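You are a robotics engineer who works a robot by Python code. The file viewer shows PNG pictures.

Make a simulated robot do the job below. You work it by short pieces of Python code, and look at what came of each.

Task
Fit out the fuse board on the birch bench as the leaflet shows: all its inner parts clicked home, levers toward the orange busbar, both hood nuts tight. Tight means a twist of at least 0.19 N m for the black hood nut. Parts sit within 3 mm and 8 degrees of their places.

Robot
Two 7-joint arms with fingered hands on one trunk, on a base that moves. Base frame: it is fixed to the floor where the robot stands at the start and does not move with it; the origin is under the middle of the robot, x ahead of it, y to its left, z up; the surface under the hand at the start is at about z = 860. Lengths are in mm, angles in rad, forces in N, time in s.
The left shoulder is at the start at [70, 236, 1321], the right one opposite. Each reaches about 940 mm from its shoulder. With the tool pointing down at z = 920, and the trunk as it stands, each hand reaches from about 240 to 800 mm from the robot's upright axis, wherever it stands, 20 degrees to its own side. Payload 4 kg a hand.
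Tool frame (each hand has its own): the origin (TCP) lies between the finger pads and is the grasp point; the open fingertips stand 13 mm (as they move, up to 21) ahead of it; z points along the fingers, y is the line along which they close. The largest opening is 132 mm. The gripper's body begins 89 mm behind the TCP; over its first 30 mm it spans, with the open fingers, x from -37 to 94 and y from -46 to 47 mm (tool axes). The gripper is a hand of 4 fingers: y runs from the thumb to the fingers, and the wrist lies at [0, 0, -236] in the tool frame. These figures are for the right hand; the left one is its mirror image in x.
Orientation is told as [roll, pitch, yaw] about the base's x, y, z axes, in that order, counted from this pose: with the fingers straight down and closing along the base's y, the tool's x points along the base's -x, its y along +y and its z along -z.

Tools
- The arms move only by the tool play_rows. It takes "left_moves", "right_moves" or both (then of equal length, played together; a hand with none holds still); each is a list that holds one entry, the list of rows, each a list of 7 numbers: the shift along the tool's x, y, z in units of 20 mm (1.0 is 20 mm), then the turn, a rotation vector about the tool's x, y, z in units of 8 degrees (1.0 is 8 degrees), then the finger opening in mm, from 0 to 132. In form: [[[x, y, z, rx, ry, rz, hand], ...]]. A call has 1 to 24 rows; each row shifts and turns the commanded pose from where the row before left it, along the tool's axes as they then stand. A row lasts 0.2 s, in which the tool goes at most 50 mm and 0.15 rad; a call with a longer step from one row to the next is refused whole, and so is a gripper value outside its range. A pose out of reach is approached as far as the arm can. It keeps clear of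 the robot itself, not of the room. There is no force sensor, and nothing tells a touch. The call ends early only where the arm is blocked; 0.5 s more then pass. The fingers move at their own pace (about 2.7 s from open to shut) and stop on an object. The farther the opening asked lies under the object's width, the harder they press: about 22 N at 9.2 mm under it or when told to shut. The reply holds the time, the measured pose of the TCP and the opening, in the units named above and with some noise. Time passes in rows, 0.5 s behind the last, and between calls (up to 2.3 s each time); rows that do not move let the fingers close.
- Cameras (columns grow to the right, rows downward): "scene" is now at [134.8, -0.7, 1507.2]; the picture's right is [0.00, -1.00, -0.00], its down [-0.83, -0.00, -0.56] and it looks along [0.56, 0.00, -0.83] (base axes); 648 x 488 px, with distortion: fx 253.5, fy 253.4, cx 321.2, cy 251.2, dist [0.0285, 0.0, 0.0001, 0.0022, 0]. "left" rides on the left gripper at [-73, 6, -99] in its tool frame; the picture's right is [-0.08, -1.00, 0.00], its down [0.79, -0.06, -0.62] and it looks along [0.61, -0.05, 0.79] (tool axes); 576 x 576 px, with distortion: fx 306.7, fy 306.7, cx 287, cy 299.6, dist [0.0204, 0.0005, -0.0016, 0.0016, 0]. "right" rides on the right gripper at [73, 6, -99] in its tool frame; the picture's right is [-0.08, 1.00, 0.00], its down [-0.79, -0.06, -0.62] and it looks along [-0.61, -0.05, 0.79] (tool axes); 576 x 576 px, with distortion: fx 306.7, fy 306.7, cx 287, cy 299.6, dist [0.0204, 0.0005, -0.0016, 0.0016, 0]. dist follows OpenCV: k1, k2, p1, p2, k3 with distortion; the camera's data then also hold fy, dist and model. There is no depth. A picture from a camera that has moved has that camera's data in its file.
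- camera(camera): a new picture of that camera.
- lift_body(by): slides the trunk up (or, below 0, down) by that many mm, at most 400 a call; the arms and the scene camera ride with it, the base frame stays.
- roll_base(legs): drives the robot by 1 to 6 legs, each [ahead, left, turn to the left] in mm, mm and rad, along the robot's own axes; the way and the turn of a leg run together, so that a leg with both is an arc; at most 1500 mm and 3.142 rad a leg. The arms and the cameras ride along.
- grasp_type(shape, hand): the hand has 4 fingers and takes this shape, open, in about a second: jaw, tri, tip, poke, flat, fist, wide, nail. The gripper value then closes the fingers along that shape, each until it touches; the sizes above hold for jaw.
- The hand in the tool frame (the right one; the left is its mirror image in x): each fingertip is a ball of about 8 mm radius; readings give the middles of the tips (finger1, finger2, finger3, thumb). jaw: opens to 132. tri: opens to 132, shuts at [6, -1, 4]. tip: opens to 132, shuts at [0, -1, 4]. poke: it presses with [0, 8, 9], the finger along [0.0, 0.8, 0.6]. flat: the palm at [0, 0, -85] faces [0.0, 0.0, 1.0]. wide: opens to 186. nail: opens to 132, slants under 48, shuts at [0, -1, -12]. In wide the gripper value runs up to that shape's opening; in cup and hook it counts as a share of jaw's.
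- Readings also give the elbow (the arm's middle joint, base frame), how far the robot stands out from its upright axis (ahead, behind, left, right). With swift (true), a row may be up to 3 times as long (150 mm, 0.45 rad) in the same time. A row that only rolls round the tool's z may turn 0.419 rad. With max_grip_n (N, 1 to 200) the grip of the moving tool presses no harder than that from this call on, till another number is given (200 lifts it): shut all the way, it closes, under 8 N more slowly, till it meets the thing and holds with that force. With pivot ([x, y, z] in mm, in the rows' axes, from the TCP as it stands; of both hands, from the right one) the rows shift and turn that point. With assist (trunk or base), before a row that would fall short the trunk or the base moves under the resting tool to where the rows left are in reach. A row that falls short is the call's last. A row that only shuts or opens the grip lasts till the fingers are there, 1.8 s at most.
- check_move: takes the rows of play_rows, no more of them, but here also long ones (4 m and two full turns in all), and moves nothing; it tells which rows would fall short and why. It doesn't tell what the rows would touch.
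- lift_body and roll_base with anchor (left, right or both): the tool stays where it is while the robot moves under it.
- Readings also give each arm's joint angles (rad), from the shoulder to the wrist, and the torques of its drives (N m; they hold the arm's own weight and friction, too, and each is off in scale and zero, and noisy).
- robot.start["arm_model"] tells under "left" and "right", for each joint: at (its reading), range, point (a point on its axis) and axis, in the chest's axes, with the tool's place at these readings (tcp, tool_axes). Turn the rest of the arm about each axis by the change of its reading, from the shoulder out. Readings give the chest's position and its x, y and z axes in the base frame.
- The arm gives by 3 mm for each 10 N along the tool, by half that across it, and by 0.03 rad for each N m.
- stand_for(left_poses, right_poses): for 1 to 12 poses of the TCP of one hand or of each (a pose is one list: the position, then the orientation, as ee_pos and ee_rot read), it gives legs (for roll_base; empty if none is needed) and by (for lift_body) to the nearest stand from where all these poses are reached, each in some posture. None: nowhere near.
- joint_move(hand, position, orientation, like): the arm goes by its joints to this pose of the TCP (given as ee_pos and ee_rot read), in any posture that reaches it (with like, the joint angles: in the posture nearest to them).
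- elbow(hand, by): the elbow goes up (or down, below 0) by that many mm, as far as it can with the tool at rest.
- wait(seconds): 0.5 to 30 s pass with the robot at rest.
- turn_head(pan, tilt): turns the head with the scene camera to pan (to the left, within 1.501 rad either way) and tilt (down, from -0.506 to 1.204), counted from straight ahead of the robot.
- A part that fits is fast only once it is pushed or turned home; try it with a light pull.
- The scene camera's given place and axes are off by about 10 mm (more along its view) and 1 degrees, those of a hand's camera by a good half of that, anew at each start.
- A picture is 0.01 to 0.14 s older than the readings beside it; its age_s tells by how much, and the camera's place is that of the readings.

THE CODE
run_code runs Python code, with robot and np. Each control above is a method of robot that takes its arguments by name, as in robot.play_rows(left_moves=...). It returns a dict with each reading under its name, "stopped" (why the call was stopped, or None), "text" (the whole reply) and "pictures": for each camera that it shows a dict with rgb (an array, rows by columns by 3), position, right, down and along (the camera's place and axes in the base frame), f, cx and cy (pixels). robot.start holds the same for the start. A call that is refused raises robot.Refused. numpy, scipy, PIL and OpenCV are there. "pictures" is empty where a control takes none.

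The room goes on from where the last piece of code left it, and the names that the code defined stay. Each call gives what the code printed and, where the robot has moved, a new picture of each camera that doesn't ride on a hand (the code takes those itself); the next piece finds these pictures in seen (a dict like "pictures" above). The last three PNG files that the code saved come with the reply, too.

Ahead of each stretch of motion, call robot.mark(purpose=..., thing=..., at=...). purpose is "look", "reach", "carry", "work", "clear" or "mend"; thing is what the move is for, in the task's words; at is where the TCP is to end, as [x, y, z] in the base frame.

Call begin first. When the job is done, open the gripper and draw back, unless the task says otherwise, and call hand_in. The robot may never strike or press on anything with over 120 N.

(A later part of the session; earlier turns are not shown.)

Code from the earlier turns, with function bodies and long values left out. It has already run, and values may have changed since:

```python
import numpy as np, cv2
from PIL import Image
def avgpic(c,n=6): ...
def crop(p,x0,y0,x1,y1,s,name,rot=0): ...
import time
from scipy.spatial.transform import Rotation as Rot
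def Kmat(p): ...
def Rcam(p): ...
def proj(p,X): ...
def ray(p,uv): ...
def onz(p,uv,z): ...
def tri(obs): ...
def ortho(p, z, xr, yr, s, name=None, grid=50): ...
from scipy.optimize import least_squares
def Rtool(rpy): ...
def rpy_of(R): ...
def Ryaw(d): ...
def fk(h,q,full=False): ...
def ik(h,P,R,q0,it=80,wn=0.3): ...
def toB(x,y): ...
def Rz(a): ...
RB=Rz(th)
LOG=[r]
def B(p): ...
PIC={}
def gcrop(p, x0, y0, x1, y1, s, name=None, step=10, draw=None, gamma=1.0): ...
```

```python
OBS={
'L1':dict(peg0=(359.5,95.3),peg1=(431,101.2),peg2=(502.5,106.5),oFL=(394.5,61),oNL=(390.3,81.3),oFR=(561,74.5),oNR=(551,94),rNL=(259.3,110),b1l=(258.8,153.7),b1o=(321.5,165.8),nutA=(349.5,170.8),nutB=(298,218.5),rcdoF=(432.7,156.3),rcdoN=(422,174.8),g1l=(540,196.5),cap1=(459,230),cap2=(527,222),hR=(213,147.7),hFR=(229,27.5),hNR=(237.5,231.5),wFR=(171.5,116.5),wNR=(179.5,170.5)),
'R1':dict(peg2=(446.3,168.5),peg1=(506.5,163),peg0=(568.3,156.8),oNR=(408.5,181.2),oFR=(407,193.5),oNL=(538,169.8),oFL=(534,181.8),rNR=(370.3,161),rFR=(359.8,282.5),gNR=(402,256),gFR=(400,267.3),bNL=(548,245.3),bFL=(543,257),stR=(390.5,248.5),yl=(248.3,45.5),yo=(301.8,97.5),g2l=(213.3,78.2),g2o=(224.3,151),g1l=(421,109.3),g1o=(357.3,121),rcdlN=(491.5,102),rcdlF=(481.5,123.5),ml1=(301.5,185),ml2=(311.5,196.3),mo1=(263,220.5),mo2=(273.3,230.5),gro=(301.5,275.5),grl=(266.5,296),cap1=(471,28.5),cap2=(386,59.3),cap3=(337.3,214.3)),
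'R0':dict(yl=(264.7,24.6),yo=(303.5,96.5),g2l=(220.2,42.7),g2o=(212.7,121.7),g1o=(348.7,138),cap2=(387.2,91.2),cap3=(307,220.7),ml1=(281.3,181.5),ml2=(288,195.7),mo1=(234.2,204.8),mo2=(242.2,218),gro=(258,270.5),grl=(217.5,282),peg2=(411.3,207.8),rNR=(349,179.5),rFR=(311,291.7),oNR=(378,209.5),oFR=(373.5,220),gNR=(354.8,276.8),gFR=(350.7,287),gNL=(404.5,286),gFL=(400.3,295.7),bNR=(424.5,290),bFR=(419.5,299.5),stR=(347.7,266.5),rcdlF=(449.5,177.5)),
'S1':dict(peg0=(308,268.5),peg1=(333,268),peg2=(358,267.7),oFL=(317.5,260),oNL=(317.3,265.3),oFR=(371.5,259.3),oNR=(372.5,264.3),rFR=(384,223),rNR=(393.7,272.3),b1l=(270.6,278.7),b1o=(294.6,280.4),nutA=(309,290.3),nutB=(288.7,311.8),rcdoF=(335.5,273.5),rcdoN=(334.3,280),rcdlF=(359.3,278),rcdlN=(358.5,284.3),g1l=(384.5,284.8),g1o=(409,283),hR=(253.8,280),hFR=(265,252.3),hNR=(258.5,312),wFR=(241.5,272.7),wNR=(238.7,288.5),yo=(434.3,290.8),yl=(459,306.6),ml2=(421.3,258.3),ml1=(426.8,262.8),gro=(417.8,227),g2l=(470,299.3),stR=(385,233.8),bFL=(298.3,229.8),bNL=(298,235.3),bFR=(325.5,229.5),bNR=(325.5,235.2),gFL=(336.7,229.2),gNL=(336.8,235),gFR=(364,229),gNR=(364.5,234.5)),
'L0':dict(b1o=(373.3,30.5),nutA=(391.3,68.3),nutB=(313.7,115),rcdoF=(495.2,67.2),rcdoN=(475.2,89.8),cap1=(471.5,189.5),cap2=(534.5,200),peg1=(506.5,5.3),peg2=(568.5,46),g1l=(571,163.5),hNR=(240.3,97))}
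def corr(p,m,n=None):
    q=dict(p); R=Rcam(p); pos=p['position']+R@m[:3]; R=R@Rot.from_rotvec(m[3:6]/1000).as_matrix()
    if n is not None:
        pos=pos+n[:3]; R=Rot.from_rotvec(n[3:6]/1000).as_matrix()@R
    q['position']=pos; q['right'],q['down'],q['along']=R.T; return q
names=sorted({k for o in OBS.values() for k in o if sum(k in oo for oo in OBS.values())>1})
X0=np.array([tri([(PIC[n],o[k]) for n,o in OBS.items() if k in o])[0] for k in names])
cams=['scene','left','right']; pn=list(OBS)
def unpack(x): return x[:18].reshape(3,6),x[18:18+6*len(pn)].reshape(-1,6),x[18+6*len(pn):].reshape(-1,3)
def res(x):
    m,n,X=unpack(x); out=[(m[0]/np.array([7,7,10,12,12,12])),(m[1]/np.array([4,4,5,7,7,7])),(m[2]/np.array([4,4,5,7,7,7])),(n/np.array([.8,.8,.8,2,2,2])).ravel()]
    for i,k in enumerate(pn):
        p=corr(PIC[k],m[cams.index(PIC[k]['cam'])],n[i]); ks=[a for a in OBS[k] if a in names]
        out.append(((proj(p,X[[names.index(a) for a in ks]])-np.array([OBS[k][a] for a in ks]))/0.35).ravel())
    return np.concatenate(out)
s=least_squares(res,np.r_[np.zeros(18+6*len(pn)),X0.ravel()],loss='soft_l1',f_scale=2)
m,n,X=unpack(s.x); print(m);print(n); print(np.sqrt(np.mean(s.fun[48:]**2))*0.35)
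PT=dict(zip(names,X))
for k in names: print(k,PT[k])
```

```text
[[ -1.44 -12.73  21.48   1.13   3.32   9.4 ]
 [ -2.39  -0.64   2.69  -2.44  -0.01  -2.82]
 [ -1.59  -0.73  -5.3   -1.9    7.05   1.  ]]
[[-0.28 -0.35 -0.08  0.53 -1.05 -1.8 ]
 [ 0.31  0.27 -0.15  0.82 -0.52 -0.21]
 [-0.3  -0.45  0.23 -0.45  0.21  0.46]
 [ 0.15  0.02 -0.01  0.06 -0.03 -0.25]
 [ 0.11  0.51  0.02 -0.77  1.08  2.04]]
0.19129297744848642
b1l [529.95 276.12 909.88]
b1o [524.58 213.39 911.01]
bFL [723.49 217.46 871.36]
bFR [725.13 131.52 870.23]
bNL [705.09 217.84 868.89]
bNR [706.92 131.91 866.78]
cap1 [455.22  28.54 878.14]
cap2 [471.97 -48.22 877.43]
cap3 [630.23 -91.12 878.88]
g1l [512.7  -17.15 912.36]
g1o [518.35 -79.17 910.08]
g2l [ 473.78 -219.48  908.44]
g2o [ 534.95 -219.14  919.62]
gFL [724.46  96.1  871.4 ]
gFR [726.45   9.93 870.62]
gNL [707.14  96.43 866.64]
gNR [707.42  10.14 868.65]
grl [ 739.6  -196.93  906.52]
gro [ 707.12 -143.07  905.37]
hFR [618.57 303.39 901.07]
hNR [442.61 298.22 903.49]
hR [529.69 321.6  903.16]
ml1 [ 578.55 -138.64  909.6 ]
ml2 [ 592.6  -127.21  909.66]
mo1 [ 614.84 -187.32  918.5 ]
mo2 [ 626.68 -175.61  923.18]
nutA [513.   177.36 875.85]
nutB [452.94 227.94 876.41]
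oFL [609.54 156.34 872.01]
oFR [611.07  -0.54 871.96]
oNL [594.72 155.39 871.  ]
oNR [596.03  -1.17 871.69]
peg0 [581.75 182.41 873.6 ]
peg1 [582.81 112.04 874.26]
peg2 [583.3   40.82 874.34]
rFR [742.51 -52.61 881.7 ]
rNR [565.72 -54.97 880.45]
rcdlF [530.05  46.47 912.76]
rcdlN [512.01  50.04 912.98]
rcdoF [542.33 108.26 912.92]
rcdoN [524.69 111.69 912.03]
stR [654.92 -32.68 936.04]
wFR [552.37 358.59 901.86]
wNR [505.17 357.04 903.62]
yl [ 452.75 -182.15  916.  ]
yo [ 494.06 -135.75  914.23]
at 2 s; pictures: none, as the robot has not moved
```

```python
from scipy import ndimage as ndi
V={}; PR={}
def setp(k,v,s=None):
    V[k]=float(v)
    if s is not None: PR[k]=(float(v),s)
AX=['x','y','z','a','b','c']
for ci,c in enumerate(cams):
    sg=[7,7,12,12,12,12] if c=='scene' else [4,4,5,7,7,7]
    for j in range(6): V[f'{c}.{AX[j]}']=m[ci][j]; PR[f'{c}.{AX[j]}']=(0,sg[j])
def addpic(n,p,cam,r=None,bench=False):
    q=p if bench else B(p); q['cam']=cam; PIC[n]=q
    if r is not None: q['tips']=np.array(r[f'{cam}_fingertips']) if cam!='scene' else None; q['read']=r
    sg=[.7,.7,.7,2,2,2]
    for j in range(6): setp(f'{n}.{AX[j]}',0,sg[j])
    return q
for k in PIC: addpic(k,PIC[k],PIC[k]['cam'],robot.start if k[1]=='0' else LOG[0],bench=True)
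for i,k in enumerate(pn):
    for j in range(6): V[f'{k}.{AX[j]}']=n[i][j]
def vec(n): return np.array([V[f'{n}.{a}'] for a in AX])
def cam(n): return corr(PIC[n],vec(PIC[n]['cam']),vec(n))
dims=dict(z0=863,bL=166,bW=88,bT=3,bF=4,bH=18,pegV=-72,pegD=70,pegR=5,pegH=7,pegC=1.2,frT=2,frH=4,oV=-51,oW=-34,oL=78.5,oD=7.5,gV=62,gW=-59,bW2=62,gL=43,gD=9.5,
 railW=17.5,railL=113,railH=7.5,stopT=5,stopW=15,stopH=17,postW=145,postR=6,postH=54,studR=3,studH=72,
 mL=40,mH=47,nL=22.5,nH=62,mW=8.8,mW2=17.8,lvC=-11,lvL=5,lvH=69,lvG=1.5,scP=31,scR=3.6,capR=9,capH=15,capC=3,nutR=12,nutH=12,nutHole=3.3,
 hL=166,hW=88,hH=40,winL=109,winW=24,holeP=145,holeR=4,hdV=55,hdL=30,hdW=5,hdH=12,
 barL=40,barW=6,barH=12,brL=37,brW=4,brH=19,busL=76,busW=4,busH=12)
for k,v in dims.items(): setp(k,v,5)
def bx(x0,x1,y0,y1,z0,z1): return ('b',(x0,y0,z0),(x1,y1,z1))
def cy(x,y,r,z0,z1,t='c'): return (t,(x-r,y-r,z0),(x+r,y+r,z1))
def frame(cx,cy_,hx,hy,t,z0,z1): # outer box and inner hole
    return [('o',(cx-hx,cy_-hy,z0),(cx+hx,cy_+hy,z1)),('h',(cx-hx+t,cy_-hy+t,z0),(cx+hx-t,cy_+hy-t,z1))]
def sh_board():
    v=V; F=v['bF']
    P=[('o',(-v['bW'],-v['bL'],0),(v['bW'],v['bL'],v['bH'])),('h',(-v['bW']+v['bT'],-v['bL']+v['bT'],F),(v['bW']-v['bT'],v['bL']-v['bT'],v['bH']))]
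    P+=frame(v['oV'],v['oW'],v['oD'],v['oL'],v['frT'],F,F+v['frH'])+frame(v['gV'],v['gW'],v['gD'],v['gL'],v['frT'],F,F+v['frH'])+frame(v['gV'],v['bW2'],v['gD'],v['gL'],v['frT'],F,F+v['frH'])
    for i in (1,0,-1): P+=[cy(v['pegV'],i*v['pegD'],v['pegR'],F,F+v['pegH']-v['pegC']),cy(v['pegV'],i*v['pegD'],v['pegR']-v['pegC'],F+v['pegH']-v['pegC'],F+v['pegH'],'d')]
    P+=[bx(-v['railW'],v['railW'],-v['railL'],v['railL'],F,F+v['railH'])]
    P+=[bx(-v['stopW'],v['stopW'],v['railL']-v['stopT'],v['railL'],F+v['railH'],F+v['stopH']),bx(-v['stopW'],v['stopW'],-v['railL'],-v['railL']+v['stopT'],F+v['railH'],F+v['stopH'])]
    for i in (1,-1): P+=[cy(0,i*v['postW'],v['postR'],F,v['postH']),cy(0,i*v['postW'],v['studR'],v['postH'],v['studH'])]
    return P
def sh_mod(w2):
    v=V; W=v['mW2'] if w2 else v['mW']
    P=[bx(-v['mL'],v['mL'],-W,W,0,v['mH']),bx(-v['nL'],v['nL'],-W,W,v['mH'],v['nH']),bx(v['lvC']-v['lvL'],v['lvC']+v['lvL'],-W+v['lvG'],W-v['lvG'],v['nH'],v['lvH'])]
    for sx in(-1,1):
        for y in ((-9,9) if w2 else (0,)): P.append(cy(sx*v['scP'],y,v['scR'],v['mH'],v['mH']+0.5,'d'))
    return P
def sh_cap(): v=V; return [cy(0,0,v['capR'],0,v['capH']-v['capC']),cy(0,0,v['capR']-v['capC'],v['capH']-v['capC'],v['capH'],'d')]
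def sh_nut(): v=V; return [cy(0,0,v['nutR'],0,v['nutH']),cy(0,0,v['nutHole'],v['nutH']-0.01,v['nutH'],'d')]
def sh_hood():
    v=V; H=v['hH']
    return [('o',(-v['hW'],-v['hL'],0),(v['hW'],v['hL'],H)),('h',(-v['winW'],-v['winL'],H-3),(v['winW'],v['winL'],H))]+[cy(0,i*v['holeP'],v['holeR'],H-.01,H,'d') for i in(1,-1)]+[bx(i*v['hdV']-v['hdW'],i*v['hdV']+v['hdW'],-v['hdL'],v['hdL'],H,H+v['hdH']) for i in (1,-1)]
def sh_bar(): v=V; return [bx(-v['barW'],v['barW'],-v['barL'],v['barL'],0,v['barH']),bx(-v['brW'],v['brW'],-v['brL'],v['brL'],v['barH'],v['brH'])]
def sh_bus(): v=V; return [bx(-v['busW'],v['busW'],-v['busL'],v['busL'],0,v['busH'])]
SH=dict(board=sh_board,m1=lambda:sh_mod(0),m2=lambda:sh_mod(1),cap=sh_cap,nut=sh_nut,hood=sh_hood,bar=sh_bar,bus=sh_bus)
OB={}
def addobj(n,sh,x,y,yaw,z=0):
    OB[n]=sh
    for a,val,s in zip(AX,(x,y,z,0,0,yaw),(20,20,20,10,10,20)): setp(f'{n}.{a}',val,s)
def opose(n):
    v=vec(n); return Rot.from_euler('xyz',v[3:],degrees=True).as_matrix(),np.array([v[0],v[1],v[2]+V['z0']])
def addmod(n,sh,l,o):
    c=(np.array(l)+o)/2; d=np.array(o)-l; addobj(n,sh,c[0],c[1],np.degrees(np.arctan2(d[1],d[0])))
cS=cam('S1'); cR=cam('R1'); cL=cam('L1')
zs=910.5
addobj('board','board',654.3,112.5,0.6)
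addmod('blu1','m1',PT['b1l'],PT['b1o']); addmod('gr1','m1',PT['g1l'],PT['g1o'])
addmod('yel','m1',onz(cR,OBS['R1']['yl'],zs),onz(cR,OBS['R1']['yo'],zs)); addmod('gr2','m1',onz(cR,OBS['R1']['g2l'],zs),onz(cR,OBS['R1']['g2o'],zs))
addmod('grnR','m1',onz(cR,OBS['R1']['grl'],zs),onz(cR,OBS['R1']['gro'],zs))
addmod('main','m2',onz(cR,(306.5,190.6),zs),onz(cR,(268.1,225.5),zs)); addmod('rcd','m2',(PT['rcdlF']+PT['rcdlN'])/2,(PT['rcdoF']+PT['rcdoN'])/2)
addmod('blu2','m1',onz(cS,(265.5,241.7),zs),onz(cS,(242.5,243.7),zs)); addmod('grnL','m1',onz(cS,(183.5,222),zs),onz(cS,(199,231.3),zs)); addmod('gr3','m1',onz(cS,(153.7,242.7),zs),onz(cS,(159.8,225),zs))
for k in ['cap1','cap2','cap3']: addobj(k,'cap',*PT[k][:2],0)
for k in ['nutA','nutB']: addobj(k,'nut',*PT[k][:2],0)
hl=onz(cS,(139.5,283.5),903); print(hl); c=(hl+PT['hR'])/2; d=hl-PT['hR']; addobj('hood','hood',c[0],c[1],np.degrees(np.arctan2(d[1],d[0]))-90); V['holeP']=np.linalg.norm(d)/2
def addbar(n,sh,a,b):
    c=(a+b)/2; d=a-b; print(n,np.linalg.norm(d)); addobj(n,sh,c[0],c[1],np.degrees(np.arctan2(d[1],d[0]))-90)
addbar('gbar','bar',onz(cL,(331.5,221.8),882),onz(cL,(378,234),882)); addbar('bbar','bar',onz(cS,(208,250.5),882),onz(cS,(229.5,242.5),882)); addbar('bus','bus',onz(cS,(225,235.5),875),onz(cS,(273.5,228.5),875))
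for k in OB: print(k,vec(k))

def prims(n):
    P=SH[OB[n]](); return [p[0] for p in P],np.array([p[1] for p in P],float),np.array([p[2] for p in P],float)
def hit_box(o,d,lo,hi):
    with np.errstate(divide='ignore',invalid='ignore'):
        t1=(lo-o)/d; t2=(hi-o)/d
    return np.nanmax(np.minimum(t1,t2),1),np.nanmin(np.maximum(t1,t2),1)
def occluded(C,X,objs,eps=0.35):
    occ=np.zeros(len(X),bool)
    for n in objs:
        R,t=opose(n); o=(C-t)@R; d=(X-C)@R; ty,lo,hi=prims(n)
        for i,k in enumerate(ty):
            if k in 'dh': continue
            a,b=hit_box(o,d,lo[i]+eps,hi[i]-eps); b=np.minimum(b,1)
            if k=='c':
                c=(lo[i]+hi[i])[:2]/2; r=(hi[i]-lo[i])[0]/2-eps; oo=o[:2]-c
                A=(d[:,:2]**2).sum(1); Bq=d[:,:2]@oo; disc=Bq*Bq-A*(oo@oo-r*r); sq=np.sqrt(np.maximum(disc,0))
                a=np.maximum(a,(-Bq-sq)/A); b=np.where(disc>0,np.minimum(b,(-Bq+sq)/A),-1)
            h=(a<b)&(b>0)
            if k=='o':
                l2=lo[i+1]-eps; h2=hi[i+1]+eps
                if OB[n]=='hood': l2=l2.copy(); l2[2]=-1
                a2,b2=hit_box(o,d,l2,h2); h&=~((a2<=a)&(b2>=b))
            occ|=h
    return occ
CAMT={'right':(np.array([73,6,-99.]),np.array([[-.0784,.9969,0],[-.7855,-.0624,-.6158],[-.614,-.0473,.7879]]).T),'left':(np.array([-73,6,-99.]),np.array([[-.0784,-.9969,0],[.7855,-.0624,-.6158],[.614,-.0473,.7879]]).T)}
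def toolof(n):
    p=corr(PIC[n],np.zeros(6),vec(n)); t,Rc=CAMT[p['cam']]; u,s_,vt=np.linalg.svd(Rc); R=Rcam(p)@(u@vt).T
    return R,p['position']-R@t
def handocc(n,X):
    p=PIC[n]
    if p['cam']=='scene' or p.get('tips') is None: return np.zeros(len(X),bool)
    R,t=toolof(n); C=(cam(n)['position']-t)@R; Xt=(X-t)@R; d=Xt-C; L=np.linalg.norm(d,axis=1); d=d/L[:,None]
    occ=np.zeros(len(X),bool)
    for i,tp in enumerate(p['tips']):
        base=np.array([tp[0],28,-100.]) if i<3 else np.array([tp[0],-30,-100.])
        for s in np.linspace(0,1,18):
            c=tp*(1-s)+base*s; c[1]+=(1 if i<3 else -1)*16*np.sin(np.pi*s); r=9.5+min(s*25,7)
            tt=np.clip(d@(c-C),0,L); occ|=np.linalg.norm(C+d*tt[:,None]-c,axis=1)<r
    return occ|(proj(cam(n),X)[:,1]>500)
def samples(pn_,n,sp=3):
    p=cam(pn_); R,t=opose(n); ty,lo,hi=prims(n); C=(p['position']-t)@R; I=[];U=[];T=[]
    sc=p['f']/max(30,np.linalg.norm(C-(lo[0]+hi[0])/2))
    for i,k in enumerate(ty):
        sz=hi[i]-lo[i]
        if k in 'boh':
            for ax in range(3):
                o=[a for a in range(3) if a!=ax]; N=min(40,int(sz[ax]*sc/sp))
                if N<1: continue
                for a in(0,1):
                    for b in (0,1):
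                        if k=='h' and OB[n]=='hood' and not(ax<2 and b==1): continue
                        for s in (np.arange(N)+1)/(N+1):
                            u=np.zeros(3);u[ax]=s;u[o[0]]=a;u[o[1]]=b; I.append(i);U.append(u);T.append(np.eye(3)[ax])
        else:
            N=int(np.clip(np.pi*sz[0]*sc/sp,10,36))
            for z in ((0,1) if k=='c' else (1,)):
                for a in np.arange(N)*2*np.pi/N: I.append(i);U.append([.5+.5*np.cos(a),.5+.5*np.sin(a),z]);T.append([-np.sin(a),np.cos(a),0])
            if k=='c':
                c=C[:2]-(lo[i]+hi[i])[:2]/2; dd=np.linalg.norm(c)
                if dd>sz[0]:
                    a0=np.arctan2(c[1],c[0]); da=np.arccos(sz[0]/2/dd); N=min(20,int(sz[2]*sc/sp*dd/np.linalg.norm(C-hi[i])))
                    for a in(a0+da,a0-da):
                        for s in (np.arange(N)+1)/(N+1): I.append(i);U.append([.5+.5*np.cos(a),.5+.5*np.sin(a),s]);T.append([0,0,1])
    return np.array(I),np.array(U,float),np.array(T,float)@R.T
def world(n,I,U):
    R,t=opose(n); ty,lo,hi=prims(n); return (lo[I]+(hi[I]-lo[I])*U)@R.T+t
def vis(pn_,n,objs,sp=3):
    p=cam(pn_); I,U,T=samples(pn_,n,sp); X=world(n,I,U); uv=proj(p,X); H,W=p['rgb'].shape[:2]
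    ok=(uv[:,0]>4)&(uv[:,1]>4)&(uv[:,0]<W-5)&(uv[:,1]<H-5)&(((X-p['position'])@p['along'])/np.linalg.norm(X-p['position'],axis=1)>0.5)
    I,U,T,X,uv=[a[ok] for a in(I,U,T,X,uv)]
    if len(I):
        ok=~occluded(p['position'],X,objs)&~handocc(pn_,X); I,U,T,X,uv=[a[ok] for a in(I,U,T,X,uv)]
    return I,U,T,X,uv
def overlay(pn_,objs,box,s,name,gamma=0.8,extra=None,step=20):
    p=cam(pn_); x0,y0,x1,y1=box; x0=max(0,int(x0)); y0=max(0,int(y0))
    im=gcrop(p,*box,s,gamma=gamma,draw=extra,step=step)
    for n in objs:
        uv=vis(pn_,n,objs,sp=1.5)[4]
        for q in (uv-[x0,y0]+.5)*s-.5: cv2.circle(im,(int(round(q[0])),int(round(q[1]))),1,(255,0,0) if n not in('main','bus') else (0,255,255),-1)
    Image.fromarray(im).save(name)
ALL=list(OB)
overlay('S1',ALL,(110,205,490,335),3.6,'a.png'); overlay('R1',ALL,(190,0,576,320),3.4,'b.png'); overlay('L1',ALL,(150,0,576,250),3.2,'c.png')
```

```text
[520.82 614.26 903.  ]
gbar 61.49276137933298
bbar 63.67400977984119
bus 149.1359702082366
board [654.3 112.5   0.    0.    0.    0.6]
blu1 [527.27 244.75   0.     0.     0.   -94.89]
gr1 [515.52 -48.16   0.     0.     0.   -84.79]
yel [ 473.5  -159.06    0.      0.      0.     48.36]
gr2 [ 505.26 -220.08    0.      0.      0.     -1.64]
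grnR [ 720.2  -169.74    0.      0.      0.    121.64]
main [ 605.25 -157.76    0.      0.      0.    -50.86]
rcd [527.27  79.12   0.     0.     0.    78.57]
blu2 [645.25 336.87   0.     0.     0.    96.18]
grnL [ 704.55  532.17    0.      0.      0.   -122.57]
gr3 [677.96 623.23   0.     0.     0.     5.26]
cap1 [455.22  28.54   0.     0.     0.     0.  ]
cap2 [471.97 -48.22   0.     0.     0.     0.  ]
cap3 [630.23 -91.12   0.     0.     0.     0.  ]
nutA [513.   177.36   0.     0.     0.     0.  ]
nutB [452.94 227.94   0.     0.     0.     0.  ]
hood [525.25 467.93   0.     0.     0.     1.74]
gbar [449.24 157.24   0.     0.     0.   -10.3 ]
bbar [652.31 448.06   0.     0.     0.    26.97]
bus [712.39 368.78   0.     0.     0.    10.7 ]
at 2 s; pictures: a.png, b.png, c.png
```

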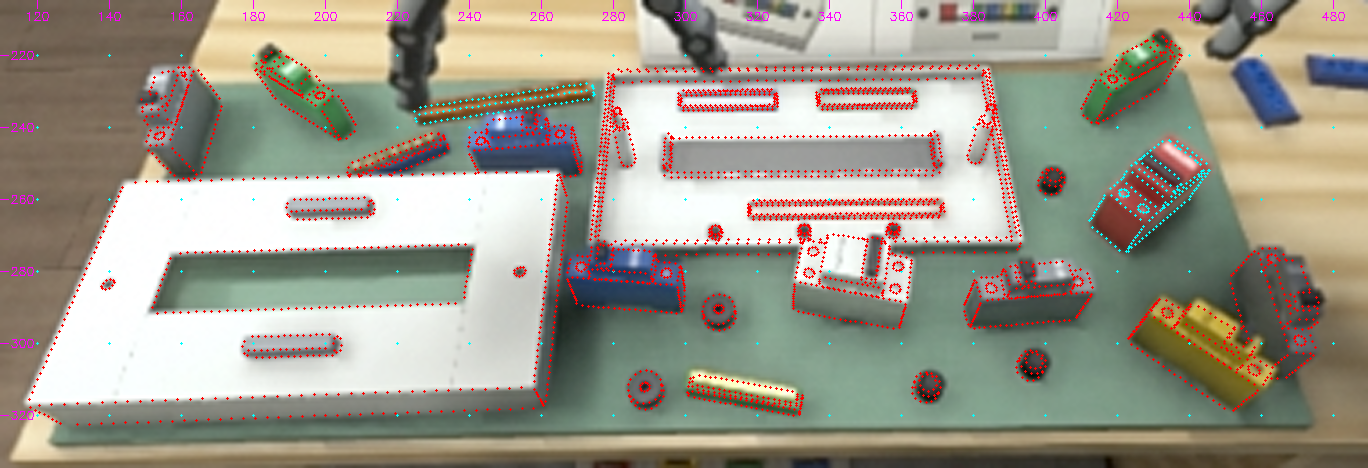

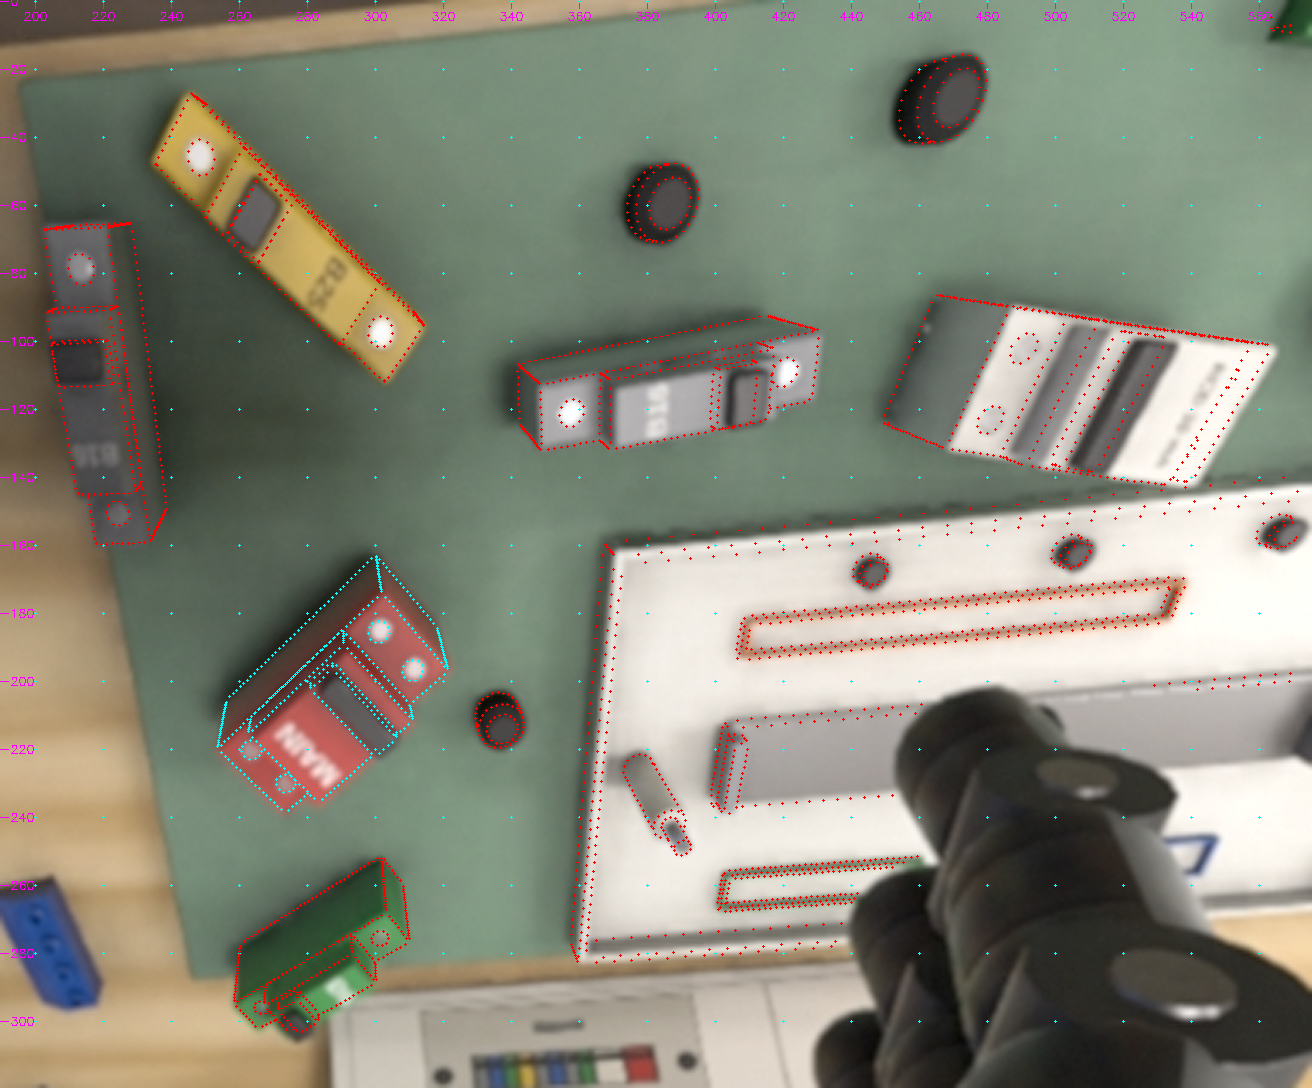

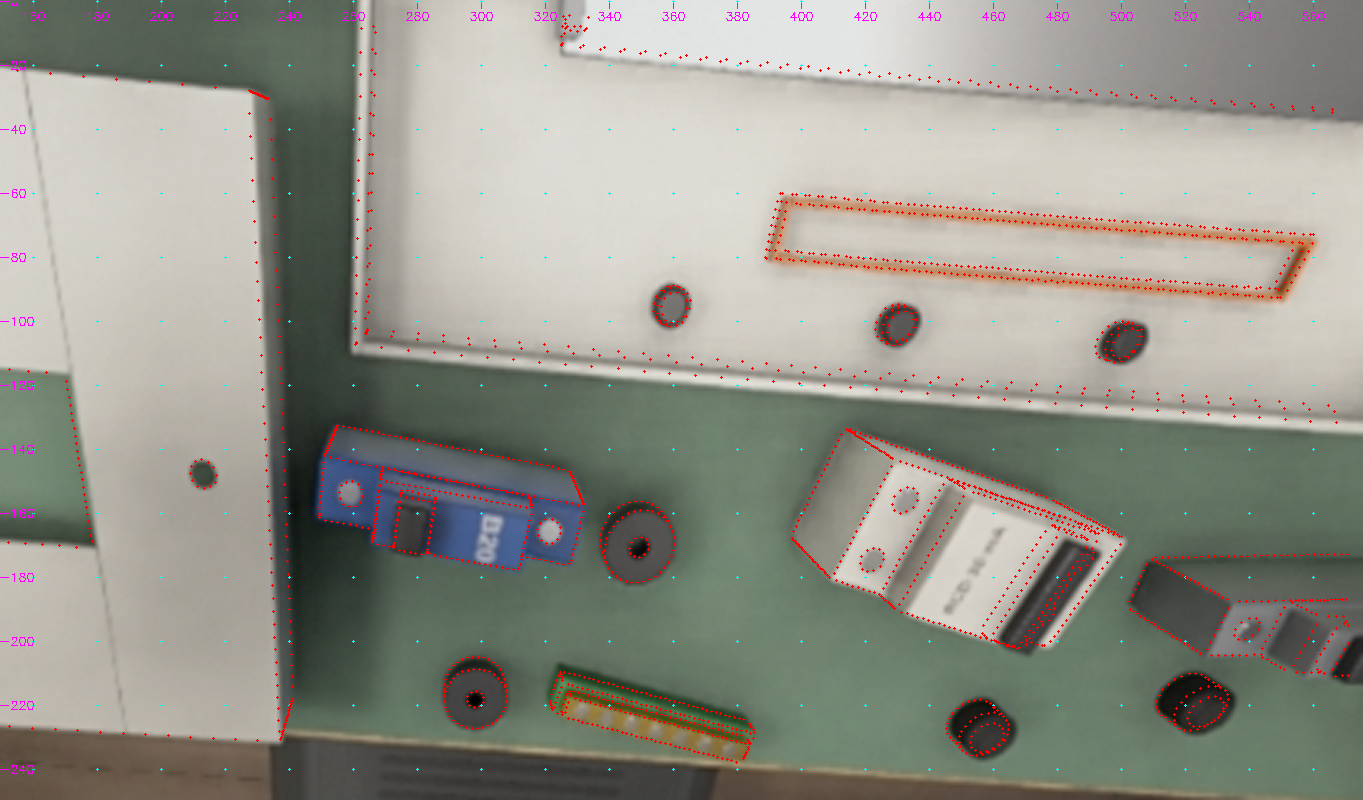

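```python
def assoc(pn_,n,objs,rad,sp=3,thr=4):
    p=cam(pn_); I,U,T,X,uv=vis(pn_,n,objs,sp)
    if len(I)==0: return None
    t=proj(p,X+T*0.1)-uv; tl=np.linalg.norm(t,axis=1); t=t/np.maximum(tl,1e-9)[:,None]; nr=np.c_[-t[:,1],t[:,0]]
    P=PIC[pn_]
    if 'fl' not in P: P['fl']=[ndi.spline_filter(ndi.gaussian_filter(255*(P['rgb'][...,c]/255.)**0.9,0.5)) for c in range(3)]
    s=np.arange(-rad-.5,rad+.51,.25); prof=0
    for k in(-1,0,1):
        q=uv[:,None]+s[None,:,None]*nr[:,None]+k*0.8*t[:,None]
        prof=prof+np.stack([ndi.map_coordinates(f,[q[...,1],q[...,0]],order=3,prefilter=False,mode='nearest') for f in P['fl']],-1)/3
    g=np.linalg.norm(prof[:,2:]-prof[:,:-2],axis=-1)*2; s=s[1:-1]
    pk=(g[:,1:-1]>=g[:,:-2])&(g[:,1:-1]>g[:,2:]); sc=np.where(pk,np.sqrt(g[:,1:-1])*np.exp(-(s[1:-1]/rad)**2*1.2),0)
    j=sc.argmax(1)+1; a=np.arange(len(j)); g0,g1,g2=g[a,j-1],g[a,j],g[a,j+1]
    off=s[j]+.25*np.clip(.5*(g0-g2)/np.minimum(g0-2*g1+g2,-1e-9),-1,1)
    ok=(sc.max(1)>0)&(g1>thr)
    w=np.minimum(1,g1/20)
    # edges with another near-parallel model edge close by count less
    D=uv[:,None]-uv[None]; dn=np.abs((D*nr[:,None]).sum(-1)); dt=np.abs((D*t[:,None]).sum(-1)); par=np.abs(t@t.T)>0.9
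    close=((dn>0.25)&(dn<2.2)&(dt<3)&par).any(1); w=w*np.where(close,0.45,1)
    if not ok.any(): return None
    return dict(p=pn_,o=n,I=I[ok],U=U[ok],uv=(uv+off[:,None]*nr)[ok],nr=nr[ok],w=w[ok]/0.6)
SCENE={}   # picture -> objects that stand in it
def fit(pairs,free,rads=(3,2,1.5,1.5),sp=3,verbose=True,extra=None):
    free=list(dict.fromkeys(free))
    for rad in rads:
        A=[a for a in (assoc(p,o,SCENE[p],rad,sp) for p,o in pairs) if a]
        def rs(As):
            cs={p:cam(p) for p in {a['p'] for a in As}}
            return [((proj(cs[a['p']],world(a['o'],a['I'],a['U']))-a['uv'])*a['nr']).sum(1) for a in As]
        offs=np.cumsum([0]+[len(a['I']) for a in A]); w=np.concatenate([a['w'] for a in A])
        r0=rs(A); J=np.zeros((offs[-1],len(free)))
        for j,k in enumerate(free):
            pre=k.split('.')[0]
            idx=[i for i,a in enumerate(A) if '.' not in k or pre in(a['p'],a['o'],PIC[a['p']]['cam'])]
            if not idx: continue
            if '.' not in k and k!='z0':
                b0={s_:str(SH[s_]()) for s_ in SH}; V[k]+=.01; ch={s_ for s_ in SH if str(SH[s_]())!=b0[s_]}; V[k]-=.01
                idx=[i for i in idx if OB[A[i]['o']] in ch]
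            V[k]+=.01; r1=rs([A[i] for i in idx]); V[k]-=.01
            for i,q in zip(idx,r1): J[offs[i]:offs[i+1],j]=(q-r0[i])/.01
        r=np.concatenate(r0); x0=np.array([V[k] for k in free]); mu=np.array([PR[k][0] for k in free]); sg=np.array([PR[k][1] for k in free]); dx=np.zeros(len(free))
        if extra:
            e0=extra(); Je=np.zeros((len(e0),len(free)))
            for j,k in enumerate(free): V[k]+=.01; Je[:,j]=(extra()-e0)/.01; V[k]-=.01
        for it in range(6):
            e=r+J@dx; ww=w*w/(1+(e/(rad*0.35))**2)
            H=(J.T*ww)@J+np.diag(1/sg**2); g=(J.T*ww)@r+(x0-mu)/sg**2
            if extra: H=H+Je.T@Je; g=g+Je.T@e0
            dx=-np.linalg.solve(H,g)
        for k,d in zip(free,dx): V[k]+=d
    e=r+J@dx; sd=dict(zip(free,np.sqrt(np.diag(np.linalg.inv(H)))))
    if verbose: print('n',len(e),'med|e|',np.median(np.abs(e)).round(2),'last step',np.abs(dx).max().round(2))
    return sd
def P6(n): return [f'{n}.{a}' for a in AX]
def P3(n): return [f'{n}.{a}' for a in ('xy' if OB[n] in('cap','nut') else 'xyc')]
for k in PIC: SCENE[k]=list(ALL)
V['lvC']=-12.5; V['lvH']=68
pairs0=[(p,o) for p in ['S1','R1','L1','R0','L0'] for o in ALL]
t=time.time()
fit(pairs0,sum([P3(o) for o in ALL],[]),rads=(3,))
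free0=sum([P3(o) for o in ALL],[])+list(dims)+sum([P6(p) for p in ['S1','R1','L1','R0','L0']+cams],[])
sd=fit(pairs0,free0,rads=(3,2.5,2,2,1.5,1.5)); print(time.time()-t)
print({k:(round(V[k],1),round(sd[k],1)) for k in dims})
for k in ALL+cams+list(PIC): print(k,vec(k))
overlay('S1',ALL,(110,205,490,335),3.6,'a.png'); overlay('R1',ALL,(190,0,576,320),3.4,'b.png'); overlay('L1',ALL,(150,0,576,250),3.2,'c.png')
```

```text
n 8602 med|e| 0.51 last step 2.53
n 8653 med|e| 0.26 last step 0.79
21.85825514793396
{'z0': (np.float64(865.8), np.float64(3.0)), 'bL': (np.float64(166.3), np.float64(0.8)), 'bW': (np.float64(87.4), np.float64(0.4)), 'bT': (np.float64(3.2), np.float64(0.1)), 'bF': (np.float64(5.3), np.float64(0.3)), 'bH': (np.float64(18.4), np.float64(0.3)), 'pegV': (np.float64(-69.4), np.float64(0.4)), 'pegD': (np.float64(70.2), np.float64(0.4)), 'pegR': (np.float64(5.2), np.float64(0.1)), 'pegH': (np.float64(5.9), np.float64(0.4)), 'pegC': (np.float64(0.2), np.float64(0.2)), 'frT': (np.float64(2.3), np.float64(0.0)), 'frH': (np.float64(0.5), np.float64(0.3)), 'oV': (np.float64(-49.2), np.float64(0.3)), 'oW': (np.float64(-34.0), np.float64(0.3)), 'oL': (np.float64(78.4), np.float64(0.4)), 'oD': (np.float64(7.7), np.float64(0.1)), 'gV': (np.float64(62.4), np.float64(0.4)), 'gW': (np.float64(-59.7), np.float64(0.6)), 'bW2': (np.float64(61.4), np.float64(0.9)), 'gL': (np.float64(43.7), np.float64(0.5)), 'gD': (np.float64(9.6), np.float64(0.2)), 'railW': (np.float64(17.5), np.float64(0.1)), 'railL': (np.float64(115.4), np.float64(0.6)), 'railH': (np.float64(6.3), np.float64(0.4)), 'stopT': (np.float64(6.0), np.float64(0.4)), 'stopW': (np.float64(14.3), np.float64(0.3)), 'stopH': (np.float64(19.2), np.float64(0.7)), 'postW': (np.float64(146.0), np.float64(0.7)), 'postR':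 (np.float64(6.5), np.float64(0.1)), 'postH': (np.float64(59.0), np.float64(0.6)), 'studR': (np.float64(2.5), np.float64(0.2)), 'studH': (np.float64(73.7), np.float64(0.7)), 'mL': (np.float64(40.4), np.float64(0.2)), 'mH': (np.float64(47.4), np.float64(0.3)), 'nL': (np.float64(22.2), np.float64(0.1)), 'nH': (np.float64(66.6), np.float64(0.4)), 'mW': (np.float64(8.3), np.float64(0.1)), 'mW2': (np.float64(17.4), np.float64(0.1)), 'lvC': (np.float64(-11.9), np.float64(0.1)), 'lvL': (np.float64(5.2), np.float64(0.1)), 'lvH': (np.float64(70.2), np.float64(0.5)), 'lvG': (np.float64(2.1), np.float64(0.1)), 'scP': (np.float64(31.2), np.float64(0.2)), 'scR': (np.float64(3.3), np.float64(0.0)), 'capR': (np.float64(9.3), np.float64(0.1)), 'capH': (np.float64(18.3), np.float64(0.3)), 'capC': (np.float64(3.7), np.float64(0.1)), 'nutR': (np.float64(11.7), np.float64(0.1)), 'nutH': (np.float64(13.1), np.float64(0.3)), 'nutHole': (np.float64(3.4), np.float64(0.1)), 'hL': (np.float64(165.6), np.float64(0.9)), 'hW': (np.float64(87.5), np.float64(0.4)), 'hH': (np.float64(39.6), np.float64(0.4)), 'winL': (np.float64(109.8), np.float64(0.6)), 'winW': (np.float64(23.8), np.float64(0.1)), 'holeP': (np.float64(145.3), np.float64(0.8)), 'holeR': (np.float64(3.7), np.float64(0.2)), 'hdV': (np.float64(55.3), np.float64(0.3)), 'hdL': (np.float64(28.7), np.float64(0.3)), 'hdW': (np.float64(5.8), np.float64(0.1)), 'hdH': (np.float64(13.2), np.float64(0.5)), 'barL': (np.float64(40.3), np.float64(0.3)), 'barW': (np.float64(3.9), np.float64(0.1)), 'barH': (np.float64(14.4), np.float64(0.4)), 'brL': (np.float64(36.5), np.float64(0.5)), 'brW': (np.float64(3.7), np.float64(0.1)), 'brH': (np.float64(21.7), np.float64(0.4)), 'busL': (np.float64(74.9), np.float64(1.2)), 'busW': (np.float64(3.0), np.float64(1.0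)), 'busH': (np.float64(11.7), np.float64(1.7))}
board [648.31 111.17   0.     0.     0.     0.51]
blu1 [524.36 243.35   0.     0.     0.   -94.49]
gr1 [512.19 -49.4    0.     0.     0.   -85.11]
yel [ 470.32 -159.61    0.      0.      0.     48.5 ]
gr2 [ 502.04 -220.1     0.      0.      0.     -1.94]
grnR [ 715.04 -170.32    0.      0.      0.    123.04]
main [ 601.15 -157.75    0.      0.      0.    -50.8 ]
rcd [524.1   78.11   0.     0.     0.    78.36]
blu2 [643.16 333.14   0.     0.     0.    93.31]
grnL [ 703.96  530.42    0.      0.      0.   -125.03]
gr3 [678.26 621.61   0.     0.     0.     5.57]
cap1 [452.35  25.62   0.     0.     0.     0.  ]
cap2 [468.96 -50.37   0.     0.     0.     0.  ]
cap3 [625.47 -92.03   0.     0.     0.     0.  ]
nutA [510.05 176.22   0.     0.     0.     0.  ]
nutB [450.39 226.51   0.     0.     0.     0.  ]
hood [523.47 464.56   0.     0.     0.     1.37]
gbar [448.03 157.2    0.     0.     0.   -11.05]
bbar [643.35 441.02   0.     0.     0.    34.71]
bus [706.87 365.16   0.     0.     0.    10.05]
scene [-2.15 -5.64 21.79  9.22  6.26 12.35]
left [ -1.26  -1.41   2.75 -12.93  -0.36  -1.43]
right [-4.04 -2.79 -6.01 -0.04 12.05  3.7 ]
S0 [0. 0. 0. 0. 0. 0.]
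R0 [-0.71 -0.59  0.09  1.32 -0.23  0.85]
L0 [1.1  0.16 0.21 0.61 3.63 0.64]
S1 [ 0.09  0.02 -0.03  0.05 -0.26 -0.38]
R1 [ 0.7   0.24 -0.05 -0.24  0.54 -0.49]
L1 [-1.1   0.21 -0.28 -1.66 -2.22 -0.56]
at 2 s; pictures: a.png, b.png, c.png
```

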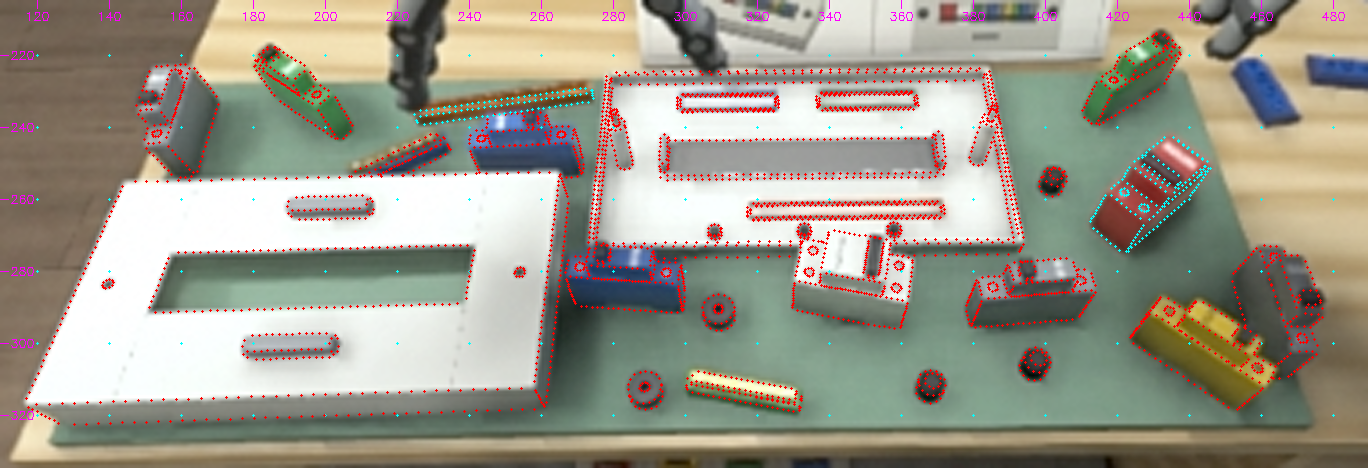

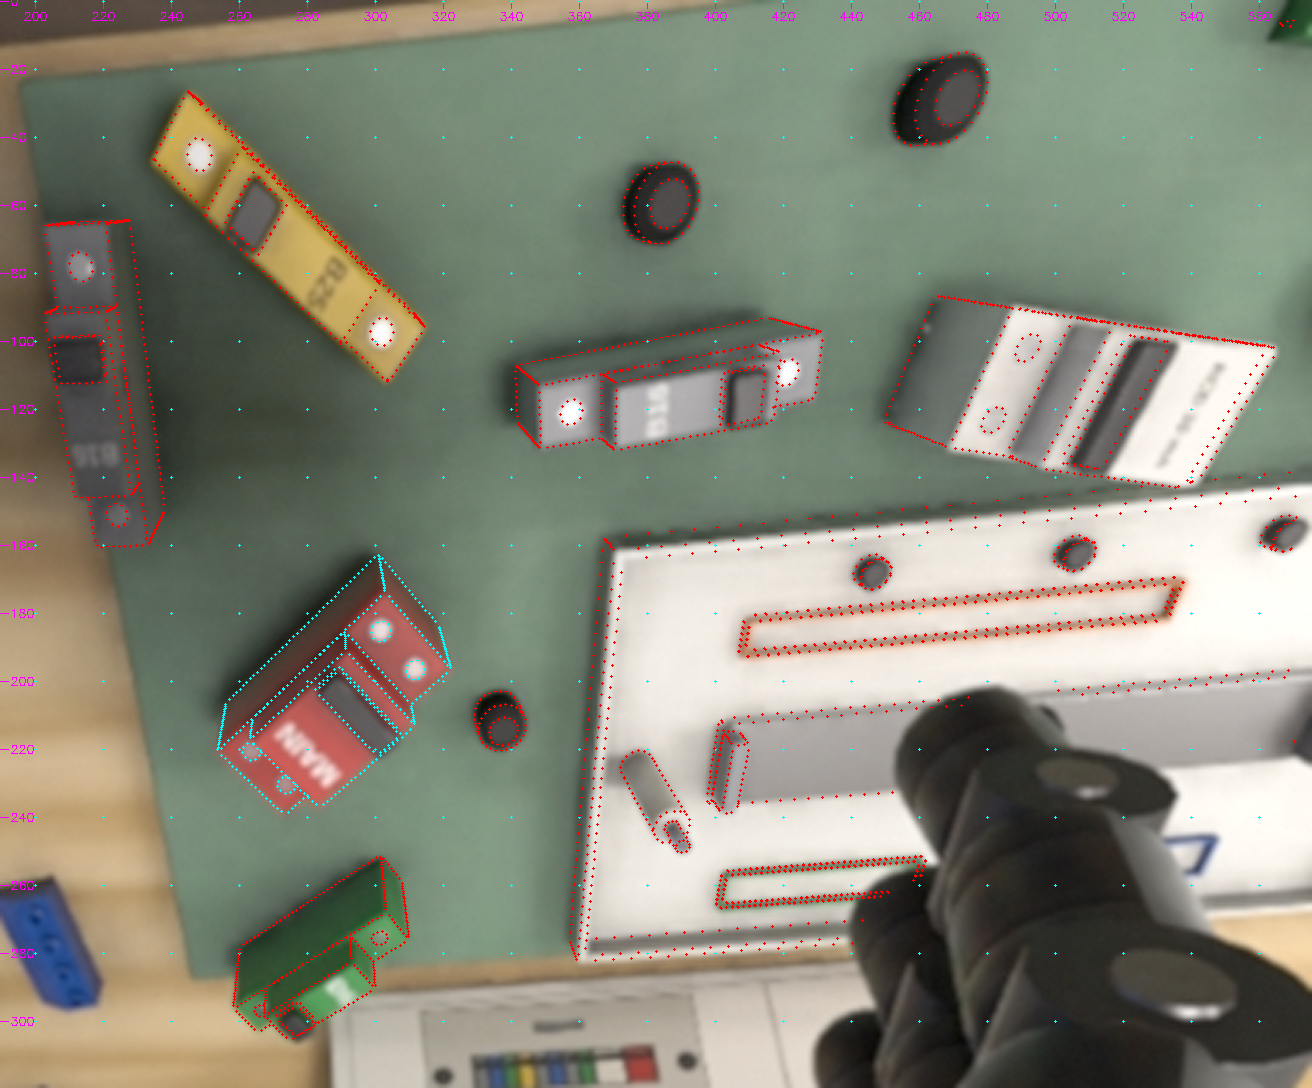

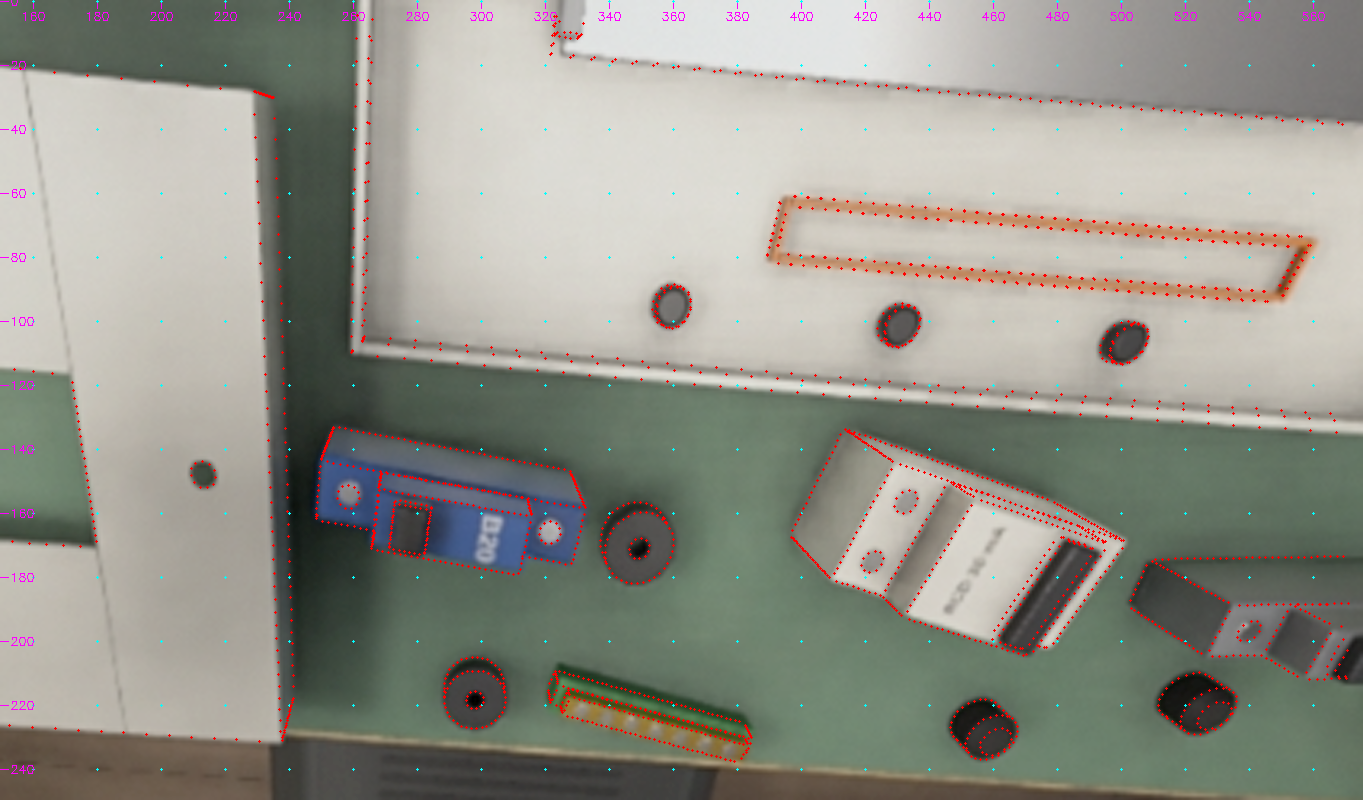

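```python
def W2B(p): return RB@np.asarray(p,float)
def mark(purpose,thing,p): robot.mark(purpose=purpose,thing=thing,at=[round(float(a),1) for a in W2B(p)])
cS=cam('S1');cR=cam('R1')
for nm,a,b in [('BR',(416,221),(575-288.3,575-283.5)),('TR',(434,116),(575-278,575-76.5))]:
    X_,e=tri([(cS,a),(cR,b)]); print(nm,X_,e)
print(onz(cS,[(288,222.5),(416,221)],864))
mark('reach','black cap',[452,26,876])
r=robot.grasp_type(shape='tip',hand='right'); last=r; LOG.append(r); print(r['text'])
p=robot.camera(camera='right')['pictures']['right']; crop(p,0,0,576,576,1.6,'a.png')
p=robot.camera(camera='scene')['pictures']['scene']; crop(p,420,60,648,250,5,'b.png')
```

```text
BR [ 767.1  -167.85  858.16] [array([0.1, 0.5]), array([0.3, 0.9])]
TR [ 925.83 -169.07 1113.38] [array([-0.7,  1.2]), array([-0.8,  2.7])]
[[ 760.4   251.46  864.  ]
 [ 763.95 -165.03  864.  ]]
time: 2.8
left_ee_pos: [583.4, 70.1, 1140.5]
left_ee_rot: [0.001, 0.001, -0.303]
left_grip_width: 131.8
left_shape: jaw
left_fingertips: [[-22.9, 73.6, 4.2], [-0.6, 74.5, 5.2], [23.1, 73.8, 5.8], [0.3, -75.8, 4.3]]
left_joint angles: [2.054, 0.475, -1.758, 1.922, -1.461, 0.414, -1.712]
left_joint torques: [16.83, 0.3, 9.3, -3.04, 0.03, -0.04, 0.11]
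left_elbow: [552.5, 358.7, 1467.1]
right_ee_pos: [463.2, -310.5, 1171.2]
right_ee_rot: [0.003, 0.002, -0.302]
right_grip_width: 132.1
right_shape: tip
right_fingertips: [[22.6, 101.6, -11.5], [-0.1, 73.5, 5.0], [-23.4, 101.0, -11.3], [-0.2, -76.0, 4.7]]
right_joint angles: [-0.464, 2.454, 0.557, 2.018, -1.093, 0.627, 1.059]
right_joint torques: [11.29, 6.39, 4.11, -4.78, 0.0, -0.14, -0.09]
right_elbow: [176.0, -372.0, 1557.8]
trunk travel left (down, up): [-800.0, 140.0]
robot x, y, heading: [99.6, 113.5, -0.301]
stands out: [575.0, 288.0, 434.0, 527.0]
chest position: [103.9, 112.5, 1320.8]
chest axes: [[0.9546, -0.2977, -0.0032], [0.2977, 0.9547, 0.0007], [0.0029, -0.0016, 1.0]]
head pan, tilt: [0.002, 0.972]
at 3 s; pictures: scene, a.png, b.png
```

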